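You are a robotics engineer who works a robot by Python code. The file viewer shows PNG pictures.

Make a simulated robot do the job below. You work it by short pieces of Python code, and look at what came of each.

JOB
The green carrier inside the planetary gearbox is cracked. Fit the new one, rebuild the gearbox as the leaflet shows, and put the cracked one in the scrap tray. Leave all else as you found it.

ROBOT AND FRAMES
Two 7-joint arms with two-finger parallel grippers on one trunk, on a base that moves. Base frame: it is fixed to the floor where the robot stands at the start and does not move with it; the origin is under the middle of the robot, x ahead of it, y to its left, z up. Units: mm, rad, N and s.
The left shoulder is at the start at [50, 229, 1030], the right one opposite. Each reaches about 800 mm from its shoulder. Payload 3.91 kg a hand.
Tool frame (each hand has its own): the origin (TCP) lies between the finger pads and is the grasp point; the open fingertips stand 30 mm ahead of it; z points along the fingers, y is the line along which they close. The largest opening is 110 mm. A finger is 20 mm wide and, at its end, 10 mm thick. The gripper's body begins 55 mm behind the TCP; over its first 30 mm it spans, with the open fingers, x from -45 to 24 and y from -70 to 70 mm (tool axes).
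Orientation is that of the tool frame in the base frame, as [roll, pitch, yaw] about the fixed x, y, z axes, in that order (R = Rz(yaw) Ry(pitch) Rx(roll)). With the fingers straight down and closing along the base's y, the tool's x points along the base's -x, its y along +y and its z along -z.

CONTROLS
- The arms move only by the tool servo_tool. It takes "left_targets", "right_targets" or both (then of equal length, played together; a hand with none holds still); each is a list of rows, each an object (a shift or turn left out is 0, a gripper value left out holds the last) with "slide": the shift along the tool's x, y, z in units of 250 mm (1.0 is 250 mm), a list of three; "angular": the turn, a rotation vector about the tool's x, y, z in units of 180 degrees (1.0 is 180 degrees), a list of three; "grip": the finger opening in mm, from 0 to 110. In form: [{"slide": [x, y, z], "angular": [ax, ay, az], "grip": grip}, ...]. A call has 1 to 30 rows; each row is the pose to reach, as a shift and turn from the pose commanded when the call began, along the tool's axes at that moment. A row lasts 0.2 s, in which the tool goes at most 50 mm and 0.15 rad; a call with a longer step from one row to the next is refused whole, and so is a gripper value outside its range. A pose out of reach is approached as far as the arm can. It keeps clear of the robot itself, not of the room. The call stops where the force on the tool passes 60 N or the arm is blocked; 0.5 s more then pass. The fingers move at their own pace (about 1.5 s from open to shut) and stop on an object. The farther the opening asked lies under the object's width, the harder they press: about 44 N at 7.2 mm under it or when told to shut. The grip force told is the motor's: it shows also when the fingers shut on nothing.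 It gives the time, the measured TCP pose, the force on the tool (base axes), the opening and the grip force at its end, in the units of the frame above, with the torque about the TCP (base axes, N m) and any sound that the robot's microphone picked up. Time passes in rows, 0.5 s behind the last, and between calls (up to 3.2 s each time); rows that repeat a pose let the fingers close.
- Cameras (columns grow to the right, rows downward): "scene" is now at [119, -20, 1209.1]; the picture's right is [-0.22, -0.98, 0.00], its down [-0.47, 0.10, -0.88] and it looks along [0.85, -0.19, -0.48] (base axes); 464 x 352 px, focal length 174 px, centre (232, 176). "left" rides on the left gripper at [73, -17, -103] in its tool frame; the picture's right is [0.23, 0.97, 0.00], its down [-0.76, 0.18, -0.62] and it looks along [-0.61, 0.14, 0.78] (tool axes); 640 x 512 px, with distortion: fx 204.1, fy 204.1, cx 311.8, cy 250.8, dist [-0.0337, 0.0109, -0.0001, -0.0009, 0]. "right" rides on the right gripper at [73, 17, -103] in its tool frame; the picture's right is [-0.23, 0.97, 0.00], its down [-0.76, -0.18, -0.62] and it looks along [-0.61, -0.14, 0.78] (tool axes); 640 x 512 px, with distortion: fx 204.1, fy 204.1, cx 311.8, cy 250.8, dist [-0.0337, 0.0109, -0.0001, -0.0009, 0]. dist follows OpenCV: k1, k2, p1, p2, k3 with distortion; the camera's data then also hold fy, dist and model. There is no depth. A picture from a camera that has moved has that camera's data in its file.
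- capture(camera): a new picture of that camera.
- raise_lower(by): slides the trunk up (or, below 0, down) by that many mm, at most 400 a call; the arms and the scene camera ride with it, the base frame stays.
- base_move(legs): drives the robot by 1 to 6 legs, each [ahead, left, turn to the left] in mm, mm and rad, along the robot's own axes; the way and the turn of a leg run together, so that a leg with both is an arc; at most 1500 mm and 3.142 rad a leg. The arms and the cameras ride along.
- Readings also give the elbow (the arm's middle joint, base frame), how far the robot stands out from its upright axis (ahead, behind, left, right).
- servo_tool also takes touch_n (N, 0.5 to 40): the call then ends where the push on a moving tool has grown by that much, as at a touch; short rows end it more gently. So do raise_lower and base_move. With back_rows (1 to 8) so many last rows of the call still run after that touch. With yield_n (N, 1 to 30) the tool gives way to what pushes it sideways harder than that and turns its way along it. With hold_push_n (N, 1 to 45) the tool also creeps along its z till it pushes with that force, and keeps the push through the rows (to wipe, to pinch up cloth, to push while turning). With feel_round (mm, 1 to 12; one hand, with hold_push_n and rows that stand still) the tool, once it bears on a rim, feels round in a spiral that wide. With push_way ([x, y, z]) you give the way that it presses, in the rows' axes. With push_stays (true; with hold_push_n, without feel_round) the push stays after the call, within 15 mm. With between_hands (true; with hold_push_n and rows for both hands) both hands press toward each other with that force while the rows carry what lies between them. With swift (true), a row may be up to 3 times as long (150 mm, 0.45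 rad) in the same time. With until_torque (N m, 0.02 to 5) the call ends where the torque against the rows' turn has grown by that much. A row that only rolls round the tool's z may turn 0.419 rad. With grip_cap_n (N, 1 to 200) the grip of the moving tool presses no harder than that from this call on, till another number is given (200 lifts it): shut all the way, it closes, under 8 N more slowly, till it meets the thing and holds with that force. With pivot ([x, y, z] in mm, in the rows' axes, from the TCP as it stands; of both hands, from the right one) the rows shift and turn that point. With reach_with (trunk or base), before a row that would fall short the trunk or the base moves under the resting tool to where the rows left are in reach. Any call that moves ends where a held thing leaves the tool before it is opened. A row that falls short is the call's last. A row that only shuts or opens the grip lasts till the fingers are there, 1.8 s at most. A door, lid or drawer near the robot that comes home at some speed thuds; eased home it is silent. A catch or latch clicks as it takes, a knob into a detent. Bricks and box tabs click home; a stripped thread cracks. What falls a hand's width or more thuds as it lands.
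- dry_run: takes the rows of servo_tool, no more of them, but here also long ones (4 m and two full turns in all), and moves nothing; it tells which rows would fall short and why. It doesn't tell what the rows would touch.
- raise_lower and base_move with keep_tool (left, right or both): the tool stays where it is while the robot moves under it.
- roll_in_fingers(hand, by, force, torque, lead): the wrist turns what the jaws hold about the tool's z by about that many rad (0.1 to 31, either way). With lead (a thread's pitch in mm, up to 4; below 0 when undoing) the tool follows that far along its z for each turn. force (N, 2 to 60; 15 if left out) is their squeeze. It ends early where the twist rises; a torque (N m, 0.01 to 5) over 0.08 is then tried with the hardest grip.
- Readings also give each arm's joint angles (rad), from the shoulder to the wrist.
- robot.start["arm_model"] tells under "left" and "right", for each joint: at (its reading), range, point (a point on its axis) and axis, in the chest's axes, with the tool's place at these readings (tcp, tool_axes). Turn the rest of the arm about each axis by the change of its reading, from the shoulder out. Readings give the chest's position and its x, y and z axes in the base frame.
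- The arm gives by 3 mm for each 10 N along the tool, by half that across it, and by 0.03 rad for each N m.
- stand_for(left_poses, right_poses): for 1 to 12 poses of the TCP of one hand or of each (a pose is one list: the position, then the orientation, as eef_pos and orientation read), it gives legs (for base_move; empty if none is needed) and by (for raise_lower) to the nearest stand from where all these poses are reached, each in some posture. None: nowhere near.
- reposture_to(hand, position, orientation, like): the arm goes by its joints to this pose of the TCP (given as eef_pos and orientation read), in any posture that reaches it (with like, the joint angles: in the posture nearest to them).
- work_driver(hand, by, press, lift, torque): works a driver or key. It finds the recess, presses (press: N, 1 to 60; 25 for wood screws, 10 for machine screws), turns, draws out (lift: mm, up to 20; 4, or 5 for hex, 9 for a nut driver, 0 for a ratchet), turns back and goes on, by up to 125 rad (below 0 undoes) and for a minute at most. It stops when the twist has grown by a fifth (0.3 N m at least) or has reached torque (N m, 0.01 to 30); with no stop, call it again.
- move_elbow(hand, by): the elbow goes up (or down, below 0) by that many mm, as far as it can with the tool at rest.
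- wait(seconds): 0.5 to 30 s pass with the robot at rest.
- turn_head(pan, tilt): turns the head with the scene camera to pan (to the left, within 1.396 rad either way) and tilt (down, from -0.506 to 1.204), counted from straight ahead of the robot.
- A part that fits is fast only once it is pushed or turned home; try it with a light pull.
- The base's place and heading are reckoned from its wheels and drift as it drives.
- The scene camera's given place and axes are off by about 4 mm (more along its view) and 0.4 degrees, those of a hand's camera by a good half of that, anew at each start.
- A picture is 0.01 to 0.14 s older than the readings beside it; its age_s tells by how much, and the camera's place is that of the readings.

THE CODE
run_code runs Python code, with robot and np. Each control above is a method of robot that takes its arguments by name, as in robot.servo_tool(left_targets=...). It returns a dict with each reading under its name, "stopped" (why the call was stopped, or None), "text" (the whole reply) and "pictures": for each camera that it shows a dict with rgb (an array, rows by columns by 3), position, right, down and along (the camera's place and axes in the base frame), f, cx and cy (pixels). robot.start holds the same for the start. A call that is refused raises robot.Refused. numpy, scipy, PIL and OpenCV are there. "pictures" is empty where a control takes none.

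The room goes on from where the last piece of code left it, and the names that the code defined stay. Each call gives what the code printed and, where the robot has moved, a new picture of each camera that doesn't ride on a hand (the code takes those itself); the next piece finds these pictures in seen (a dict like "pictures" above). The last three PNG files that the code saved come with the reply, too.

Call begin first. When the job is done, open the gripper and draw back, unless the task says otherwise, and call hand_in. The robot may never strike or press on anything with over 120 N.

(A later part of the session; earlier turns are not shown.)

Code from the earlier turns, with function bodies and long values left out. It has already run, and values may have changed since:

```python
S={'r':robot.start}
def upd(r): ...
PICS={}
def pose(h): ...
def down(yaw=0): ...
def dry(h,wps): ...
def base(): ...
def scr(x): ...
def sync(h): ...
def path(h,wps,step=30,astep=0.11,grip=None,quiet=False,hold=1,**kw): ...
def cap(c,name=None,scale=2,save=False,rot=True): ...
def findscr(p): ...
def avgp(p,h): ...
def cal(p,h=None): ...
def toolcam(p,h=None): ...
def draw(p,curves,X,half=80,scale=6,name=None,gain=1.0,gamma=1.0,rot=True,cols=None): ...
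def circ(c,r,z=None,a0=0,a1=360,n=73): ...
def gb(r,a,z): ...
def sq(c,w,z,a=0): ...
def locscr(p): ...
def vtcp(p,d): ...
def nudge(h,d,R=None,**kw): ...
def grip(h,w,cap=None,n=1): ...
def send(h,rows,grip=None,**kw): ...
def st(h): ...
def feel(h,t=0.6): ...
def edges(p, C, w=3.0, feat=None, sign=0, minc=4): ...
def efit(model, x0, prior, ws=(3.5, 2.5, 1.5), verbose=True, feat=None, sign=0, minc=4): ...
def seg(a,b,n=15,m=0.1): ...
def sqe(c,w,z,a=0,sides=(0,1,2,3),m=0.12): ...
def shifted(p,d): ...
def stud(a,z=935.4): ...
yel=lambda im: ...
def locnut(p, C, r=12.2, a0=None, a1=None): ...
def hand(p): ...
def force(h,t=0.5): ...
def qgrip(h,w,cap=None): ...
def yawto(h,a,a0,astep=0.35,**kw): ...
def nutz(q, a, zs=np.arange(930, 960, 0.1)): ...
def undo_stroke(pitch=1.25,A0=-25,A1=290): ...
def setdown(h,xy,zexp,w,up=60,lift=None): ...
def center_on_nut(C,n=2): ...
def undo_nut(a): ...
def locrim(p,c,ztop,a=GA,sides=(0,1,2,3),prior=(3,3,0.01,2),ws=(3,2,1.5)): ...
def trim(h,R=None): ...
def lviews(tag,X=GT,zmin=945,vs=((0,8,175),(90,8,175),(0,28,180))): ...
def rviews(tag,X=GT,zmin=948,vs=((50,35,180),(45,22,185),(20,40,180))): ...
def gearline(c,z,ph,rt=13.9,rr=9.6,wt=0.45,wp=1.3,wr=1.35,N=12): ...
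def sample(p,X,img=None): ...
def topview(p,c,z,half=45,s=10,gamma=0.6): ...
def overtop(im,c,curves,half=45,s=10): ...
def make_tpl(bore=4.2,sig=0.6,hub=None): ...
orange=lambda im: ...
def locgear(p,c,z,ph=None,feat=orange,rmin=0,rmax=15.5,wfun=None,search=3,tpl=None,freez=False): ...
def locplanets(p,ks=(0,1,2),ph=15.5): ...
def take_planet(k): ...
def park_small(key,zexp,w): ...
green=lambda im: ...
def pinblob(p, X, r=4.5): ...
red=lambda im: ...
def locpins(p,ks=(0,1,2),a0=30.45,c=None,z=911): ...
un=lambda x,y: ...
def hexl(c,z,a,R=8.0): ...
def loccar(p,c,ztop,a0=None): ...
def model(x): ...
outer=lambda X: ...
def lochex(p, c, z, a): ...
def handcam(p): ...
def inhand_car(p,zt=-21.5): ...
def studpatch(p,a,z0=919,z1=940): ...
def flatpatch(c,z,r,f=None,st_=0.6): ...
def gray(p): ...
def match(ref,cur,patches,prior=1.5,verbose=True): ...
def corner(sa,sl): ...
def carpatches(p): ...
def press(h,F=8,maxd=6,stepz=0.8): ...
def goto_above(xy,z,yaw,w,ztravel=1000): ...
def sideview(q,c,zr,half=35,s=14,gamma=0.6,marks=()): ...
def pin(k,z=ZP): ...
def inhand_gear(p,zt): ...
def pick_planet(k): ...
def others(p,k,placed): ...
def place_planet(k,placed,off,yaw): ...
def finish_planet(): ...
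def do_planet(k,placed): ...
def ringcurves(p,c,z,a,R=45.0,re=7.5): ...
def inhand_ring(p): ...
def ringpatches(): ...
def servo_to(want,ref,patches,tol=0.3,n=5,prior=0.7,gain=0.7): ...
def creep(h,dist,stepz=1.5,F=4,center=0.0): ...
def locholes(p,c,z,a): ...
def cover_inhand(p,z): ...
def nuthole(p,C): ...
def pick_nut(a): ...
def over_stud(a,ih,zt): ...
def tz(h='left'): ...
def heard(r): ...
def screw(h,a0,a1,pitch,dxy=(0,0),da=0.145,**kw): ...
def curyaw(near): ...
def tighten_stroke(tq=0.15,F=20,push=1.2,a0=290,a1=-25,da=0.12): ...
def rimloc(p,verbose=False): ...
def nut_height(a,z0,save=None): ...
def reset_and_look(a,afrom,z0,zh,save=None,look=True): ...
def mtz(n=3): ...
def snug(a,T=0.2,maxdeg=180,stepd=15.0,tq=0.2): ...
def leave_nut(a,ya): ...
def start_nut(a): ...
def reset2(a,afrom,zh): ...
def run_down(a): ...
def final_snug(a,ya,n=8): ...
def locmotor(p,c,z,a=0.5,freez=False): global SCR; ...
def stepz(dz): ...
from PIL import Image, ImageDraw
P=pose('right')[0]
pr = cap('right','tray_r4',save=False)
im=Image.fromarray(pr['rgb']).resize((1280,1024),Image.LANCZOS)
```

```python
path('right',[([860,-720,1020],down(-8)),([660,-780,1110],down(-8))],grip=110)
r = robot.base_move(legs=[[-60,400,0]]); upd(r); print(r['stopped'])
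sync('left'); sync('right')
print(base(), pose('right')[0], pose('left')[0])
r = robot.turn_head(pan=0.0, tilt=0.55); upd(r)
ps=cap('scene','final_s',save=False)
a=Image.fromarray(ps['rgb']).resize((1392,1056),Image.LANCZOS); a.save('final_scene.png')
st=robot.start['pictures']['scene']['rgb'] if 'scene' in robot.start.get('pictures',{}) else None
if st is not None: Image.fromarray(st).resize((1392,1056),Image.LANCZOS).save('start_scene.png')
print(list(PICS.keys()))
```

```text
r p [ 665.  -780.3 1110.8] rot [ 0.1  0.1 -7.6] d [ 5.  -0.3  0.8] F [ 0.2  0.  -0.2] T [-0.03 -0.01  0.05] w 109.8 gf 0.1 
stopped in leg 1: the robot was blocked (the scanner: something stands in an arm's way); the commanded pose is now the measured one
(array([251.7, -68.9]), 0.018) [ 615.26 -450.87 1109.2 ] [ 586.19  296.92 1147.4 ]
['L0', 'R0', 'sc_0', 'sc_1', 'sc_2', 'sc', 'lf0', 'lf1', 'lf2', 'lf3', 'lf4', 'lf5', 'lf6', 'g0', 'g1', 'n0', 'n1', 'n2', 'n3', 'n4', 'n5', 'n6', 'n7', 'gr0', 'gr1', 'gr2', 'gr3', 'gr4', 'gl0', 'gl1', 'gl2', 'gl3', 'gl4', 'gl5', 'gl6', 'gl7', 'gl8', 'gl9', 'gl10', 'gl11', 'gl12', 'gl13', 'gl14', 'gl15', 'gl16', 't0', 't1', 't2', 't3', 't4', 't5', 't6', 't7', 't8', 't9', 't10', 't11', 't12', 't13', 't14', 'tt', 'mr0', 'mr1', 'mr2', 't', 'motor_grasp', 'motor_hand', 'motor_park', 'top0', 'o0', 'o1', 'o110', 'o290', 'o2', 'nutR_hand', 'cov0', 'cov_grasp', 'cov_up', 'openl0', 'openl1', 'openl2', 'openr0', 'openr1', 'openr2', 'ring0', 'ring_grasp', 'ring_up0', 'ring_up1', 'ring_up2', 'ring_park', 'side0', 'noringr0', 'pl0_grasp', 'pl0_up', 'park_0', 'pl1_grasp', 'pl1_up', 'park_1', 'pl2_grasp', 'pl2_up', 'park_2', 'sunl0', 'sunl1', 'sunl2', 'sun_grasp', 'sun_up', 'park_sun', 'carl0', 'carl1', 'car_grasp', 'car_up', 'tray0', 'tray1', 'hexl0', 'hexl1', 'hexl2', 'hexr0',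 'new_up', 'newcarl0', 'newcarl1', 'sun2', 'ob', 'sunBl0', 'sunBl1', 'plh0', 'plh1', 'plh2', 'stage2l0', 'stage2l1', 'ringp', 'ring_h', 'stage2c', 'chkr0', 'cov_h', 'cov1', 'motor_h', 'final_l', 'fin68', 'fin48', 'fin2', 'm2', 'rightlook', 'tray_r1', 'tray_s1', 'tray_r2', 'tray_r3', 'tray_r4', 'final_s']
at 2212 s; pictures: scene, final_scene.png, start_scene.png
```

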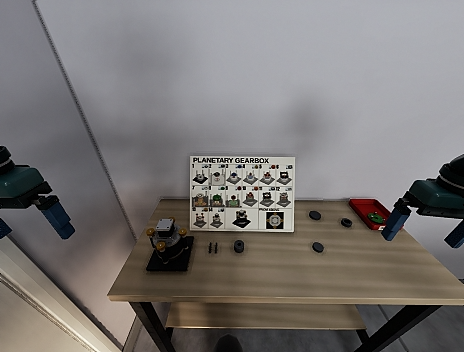

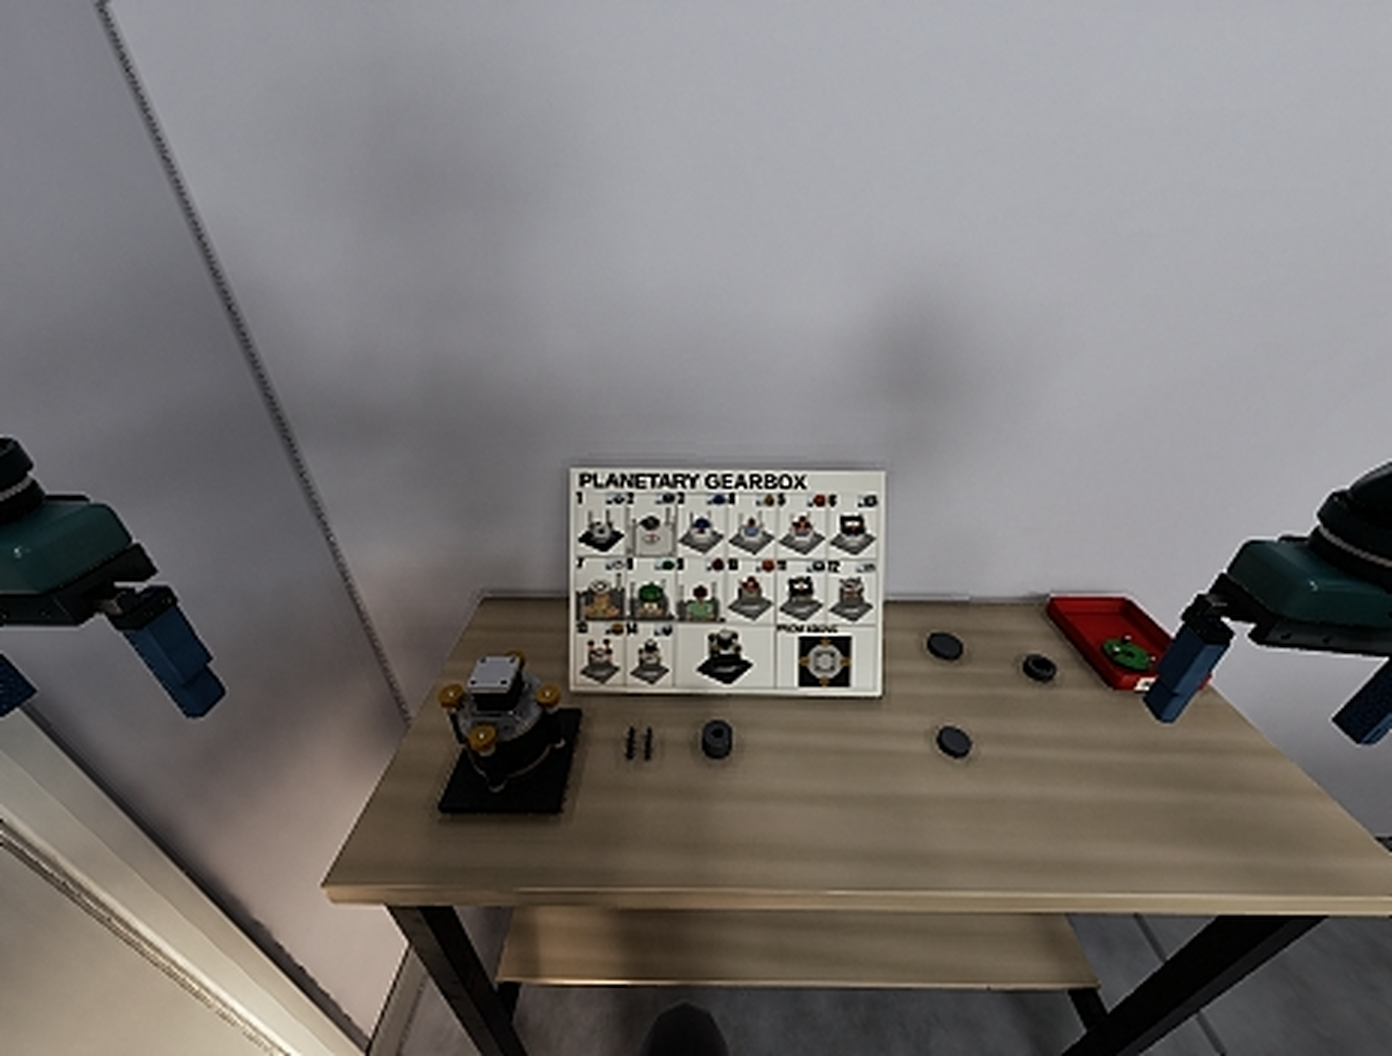

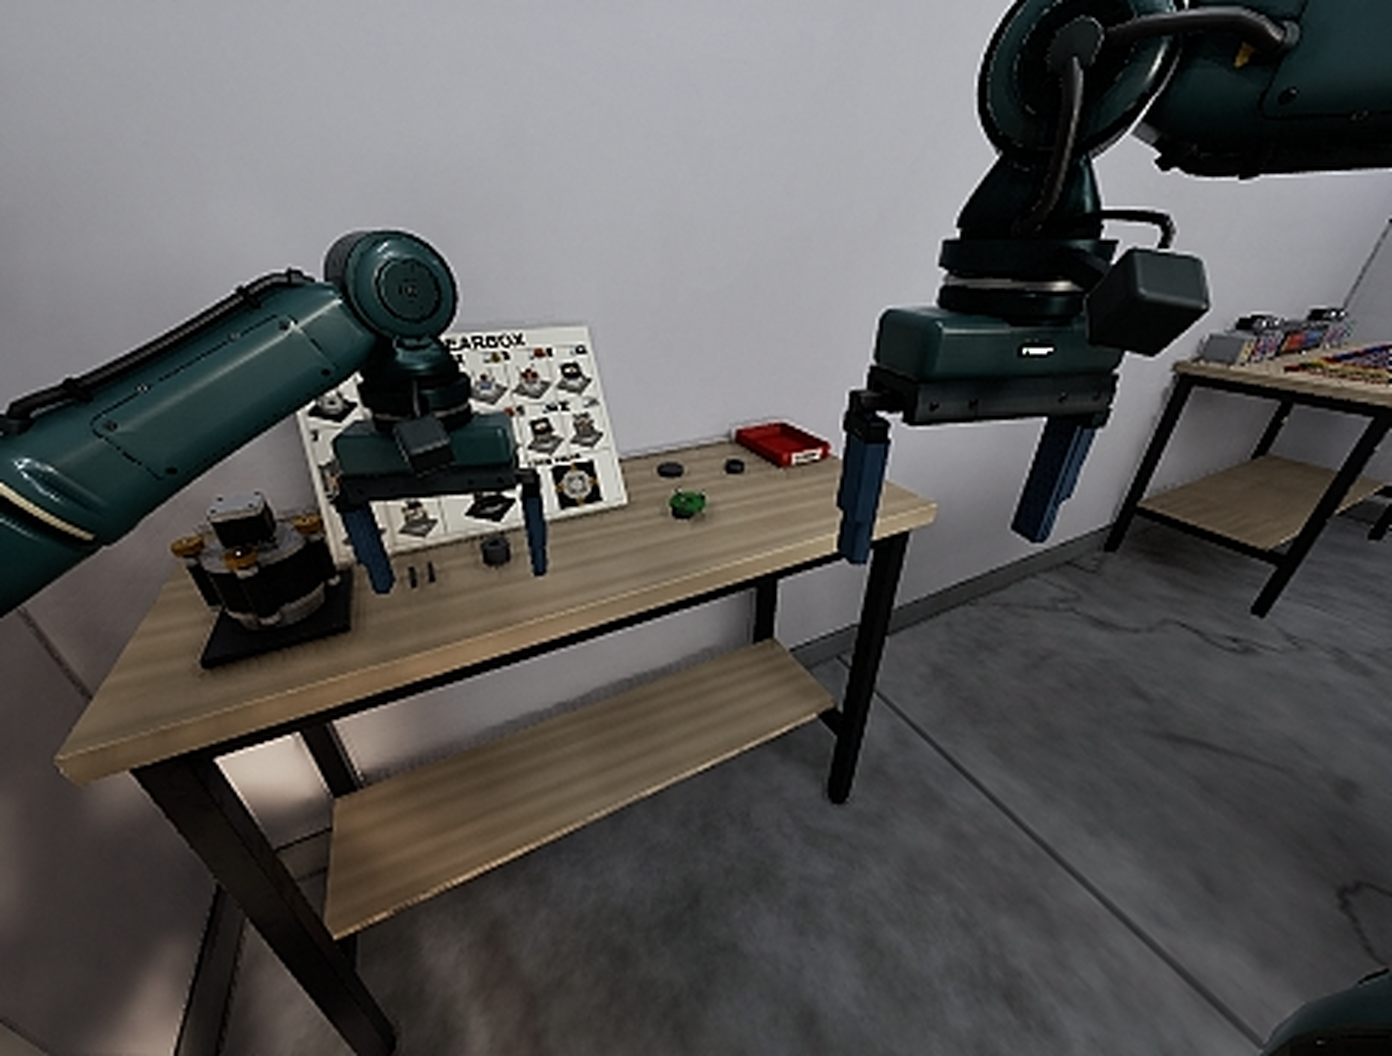

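```python
r=robot.wait(seconds=0.5); upd(r); print(r['text'][:1200])
r = robot.turn_head(pan=1.2, tilt=0.3); upd(r)
p1=cap('scene','left1',save=False)
Image.fromarray(p1['rgb']).resize((1160,880),Image.LANCZOS).save('left1.png')
r = robot.base_move(legs=[[0,-120,0]]); upd(r); print(r['stopped'])
sync('left'); sync('right')
p2=cap('scene','left2',save=False)
Image.fromarray(p2['rgb']).resize((1160,880),Image.LANCZOS).save('left2.png')
print(base())
```

```text
clock: 2212.6
left_eef_pos: [488.4, 439.6, 1147.3]
left_orientation: [-3.14, -0.001, -2.87]
left_force: [-1.2, -1.3, 0.3]
left_mean force: [0.03, -0.09, 0.35]
left_wrist_torque: [0.02, 0.01, 0.01]
left_gripper_width: 109.8
left_finger_force: 0.1
left_joint angles: [1.548, 1.395, -1.08, 2.089, -1.33, 1.976, -2.403]
left_elbow: [235.3, 543.4, 1211.8]
right_eef_pos: [711.6, -274.7, 1109.2]
right_orientation: [3.139, -0.002, -3.005]
right_force: [-0.1, 0.4, -0.3]
right_mean force: [0.14, 0.01, -0.03]
right_wrist_torque: [-0.01, 0.01, -0.01]
right_gripper_width: 109.8
right_finger_force: 0.3
right_joint angles: [1.799, 1.454, -1.499, 2.028, -1.408, 1.826, -2.403]
right_elbow: [512.8, -484.1, 1220.8]
trunk travel left (down, up): [-427.0, 76.0]
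robot x, y, heading: [261.0, -0.8, 0.282]
stands out: [402.0, 295.0, 596.0, 596.0]
chest position: [261.9, 2.5, 1205.9]
chest axes: [[0.9615, 0.2748, 0.0], [-0.2748, 0.9615, 0.0], [0.0, 0.0, 1.0]]
head pan, tilt: [-0.002, 0.55]
stops so far: 1
None
(array([ 257.3, -190.9]), 0.014)
at 2216 s; pictures: scene, left1.png, left2.png
```

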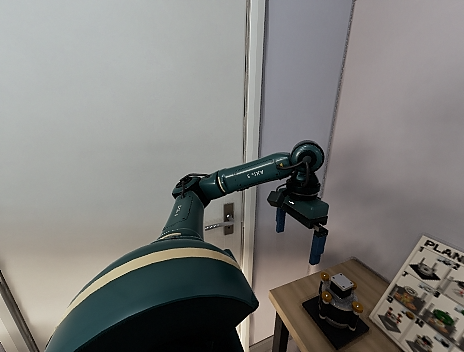

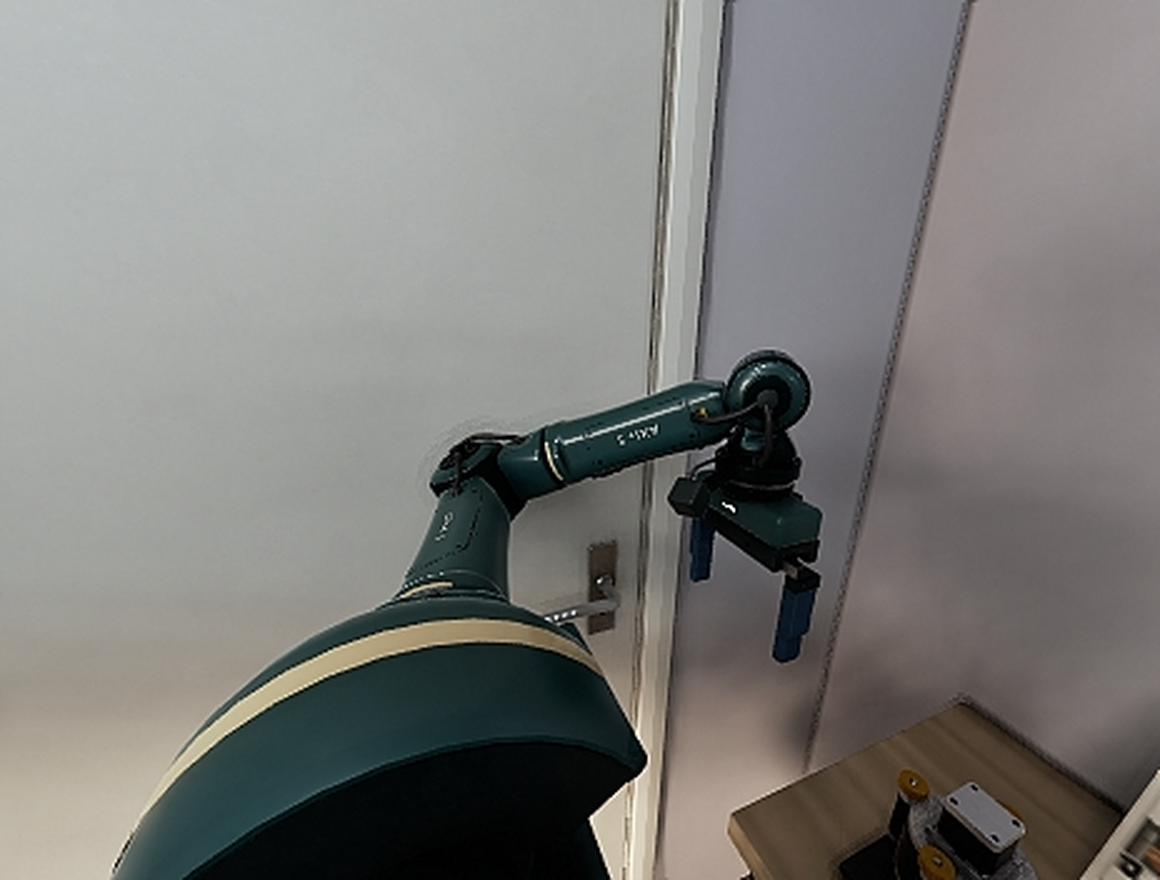

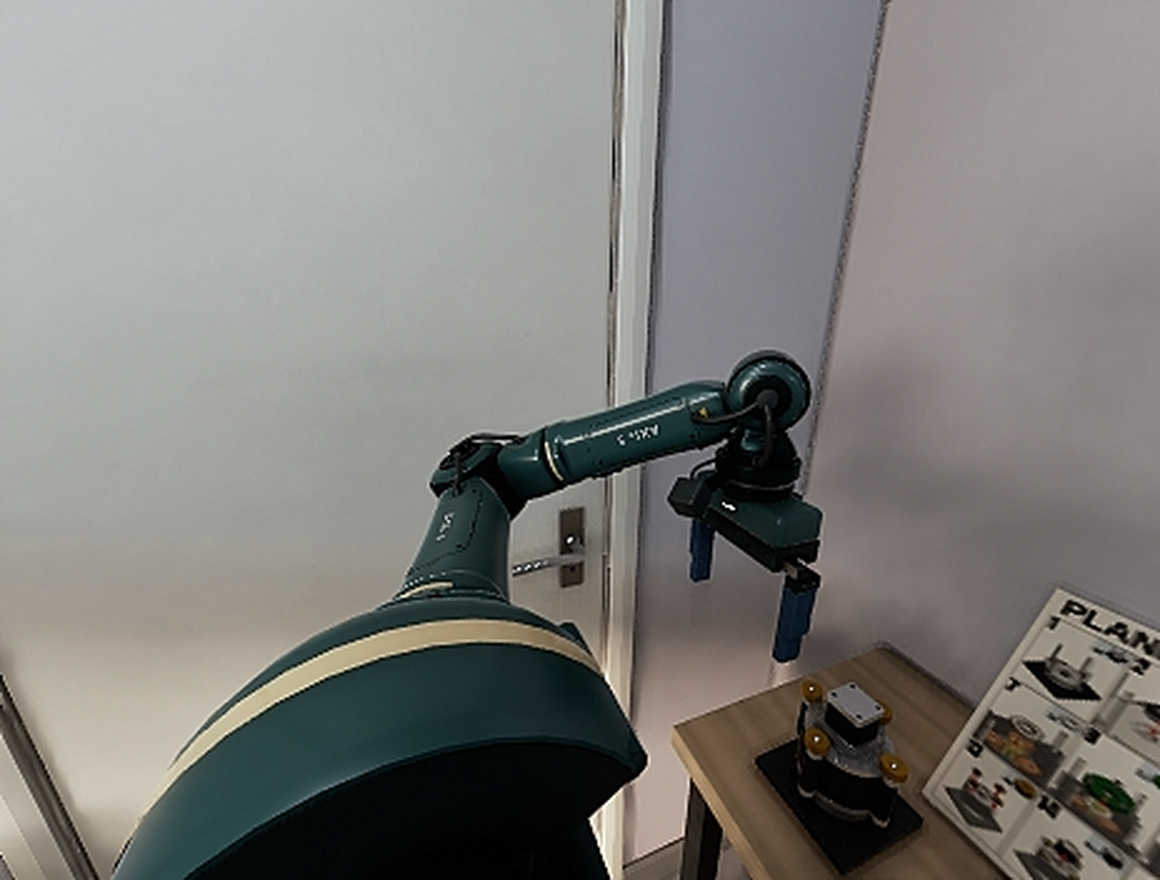

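```python
r = robot.turn_head(pan=0.1, tilt=0.6); upd(r)
ps=cap('scene','final_s2',save=False)
Image.fromarray(ps['rgb']).resize((1392,1056),Image.LANCZOS).save('final_scene.png')
pl=cap('left','final_l2',save=False)
Image.fromarray(pl['rgb']).resize((1280,1024),Image.LANCZOS).save('final_left.png')
print(pose('left')[0],pose('right')[0])
```

```text
[ 587.18  174.11 1147.3 ] [ 616.52 -573.86 1110.  ]
at 2218 s; pictures: scene, final_scene.png, final_left.png
```

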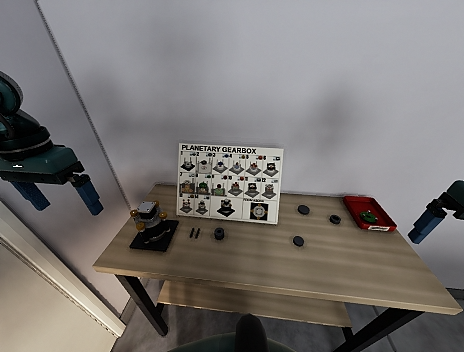

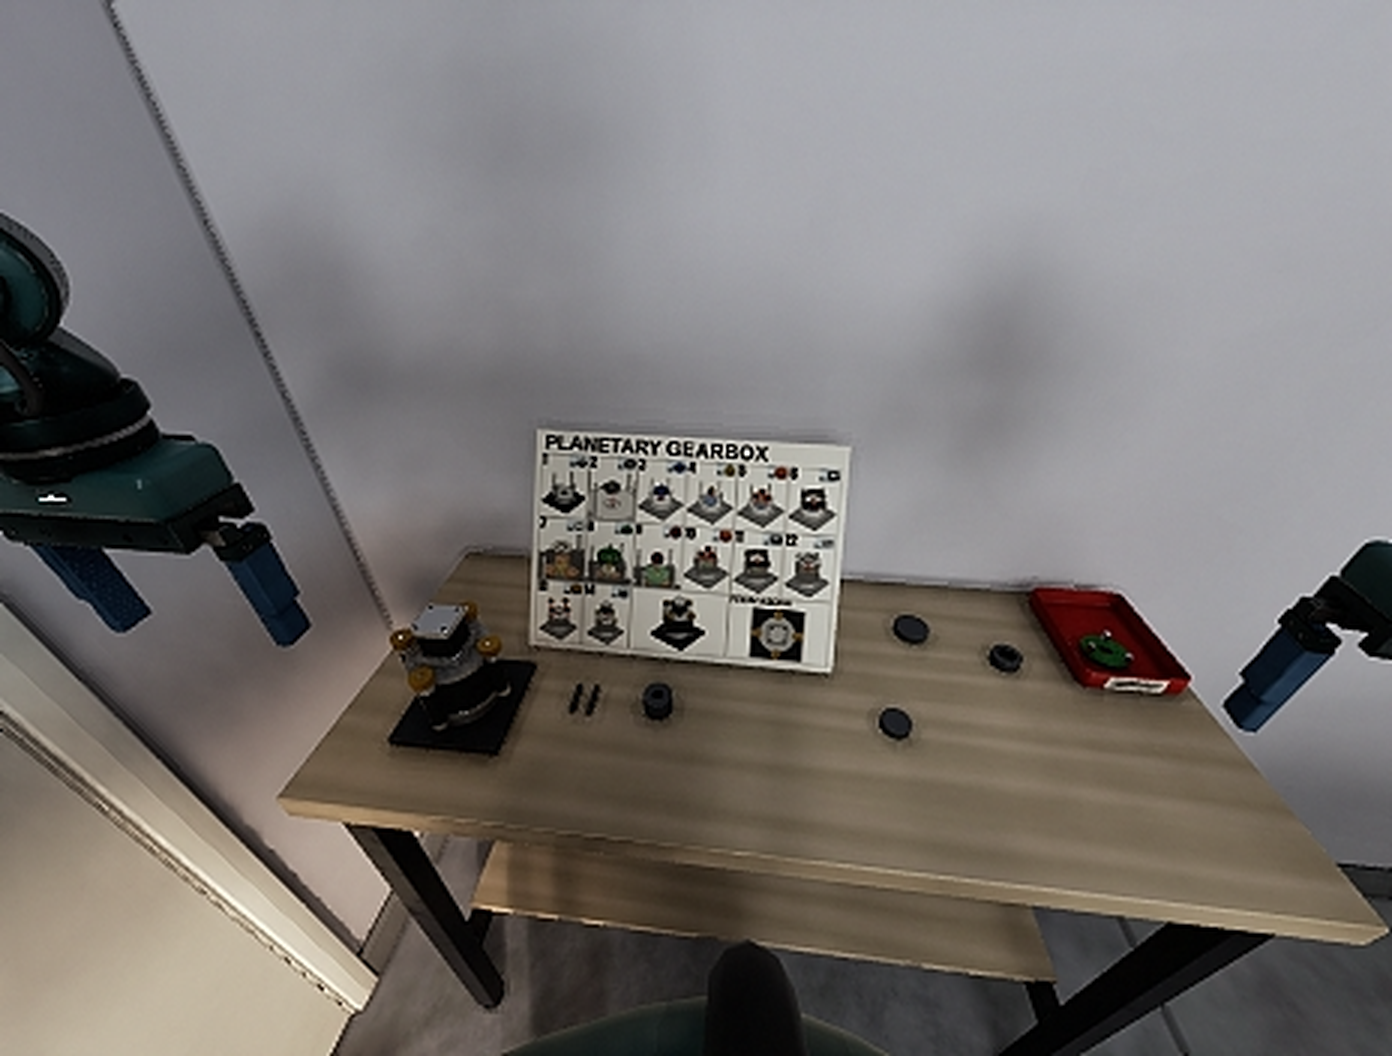

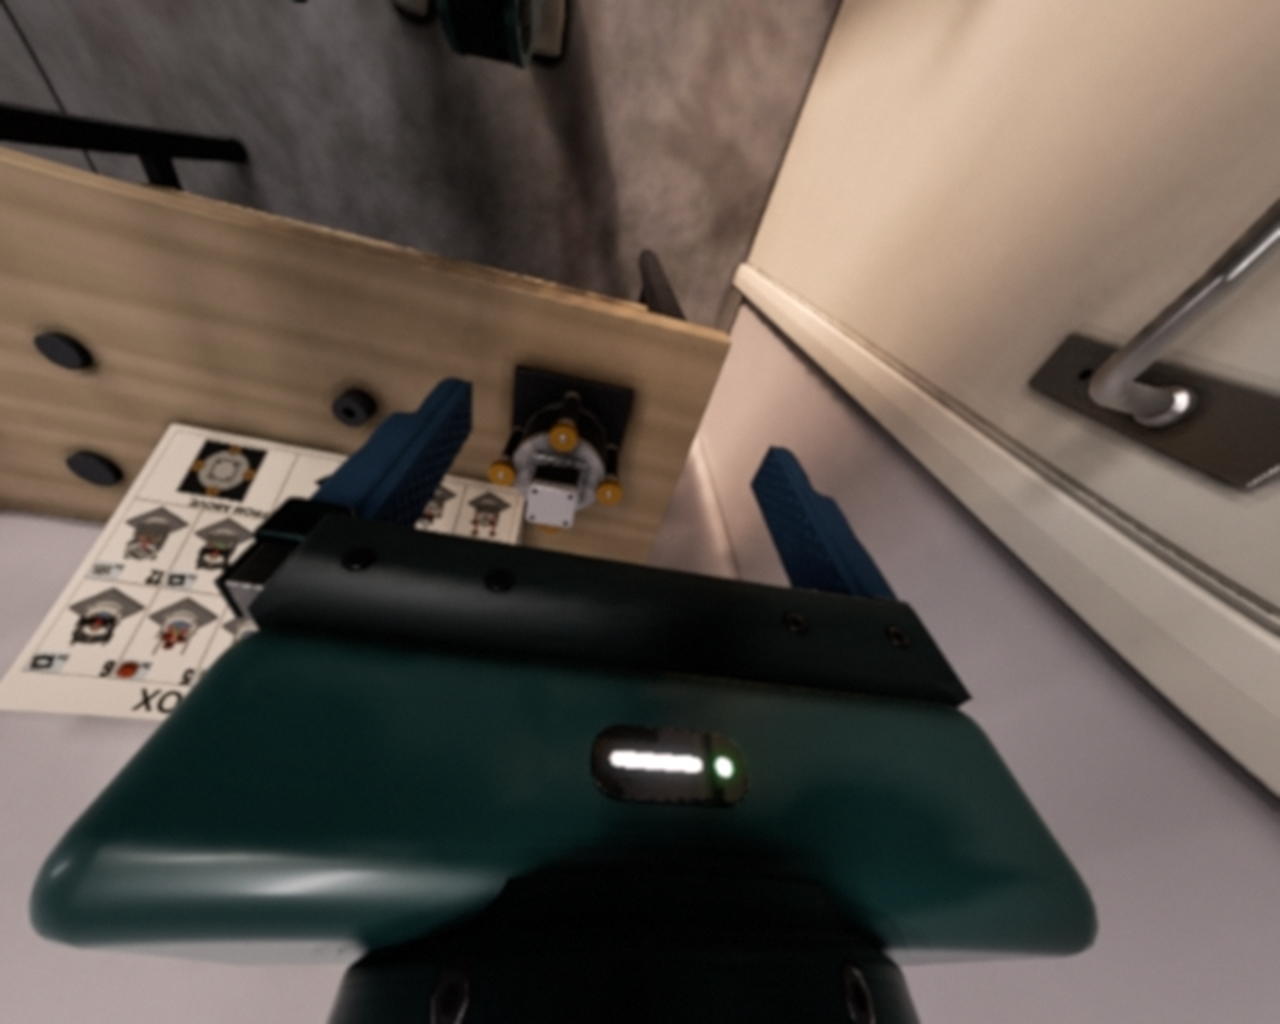

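Request:
hand_in()

```text
Handed in.
```

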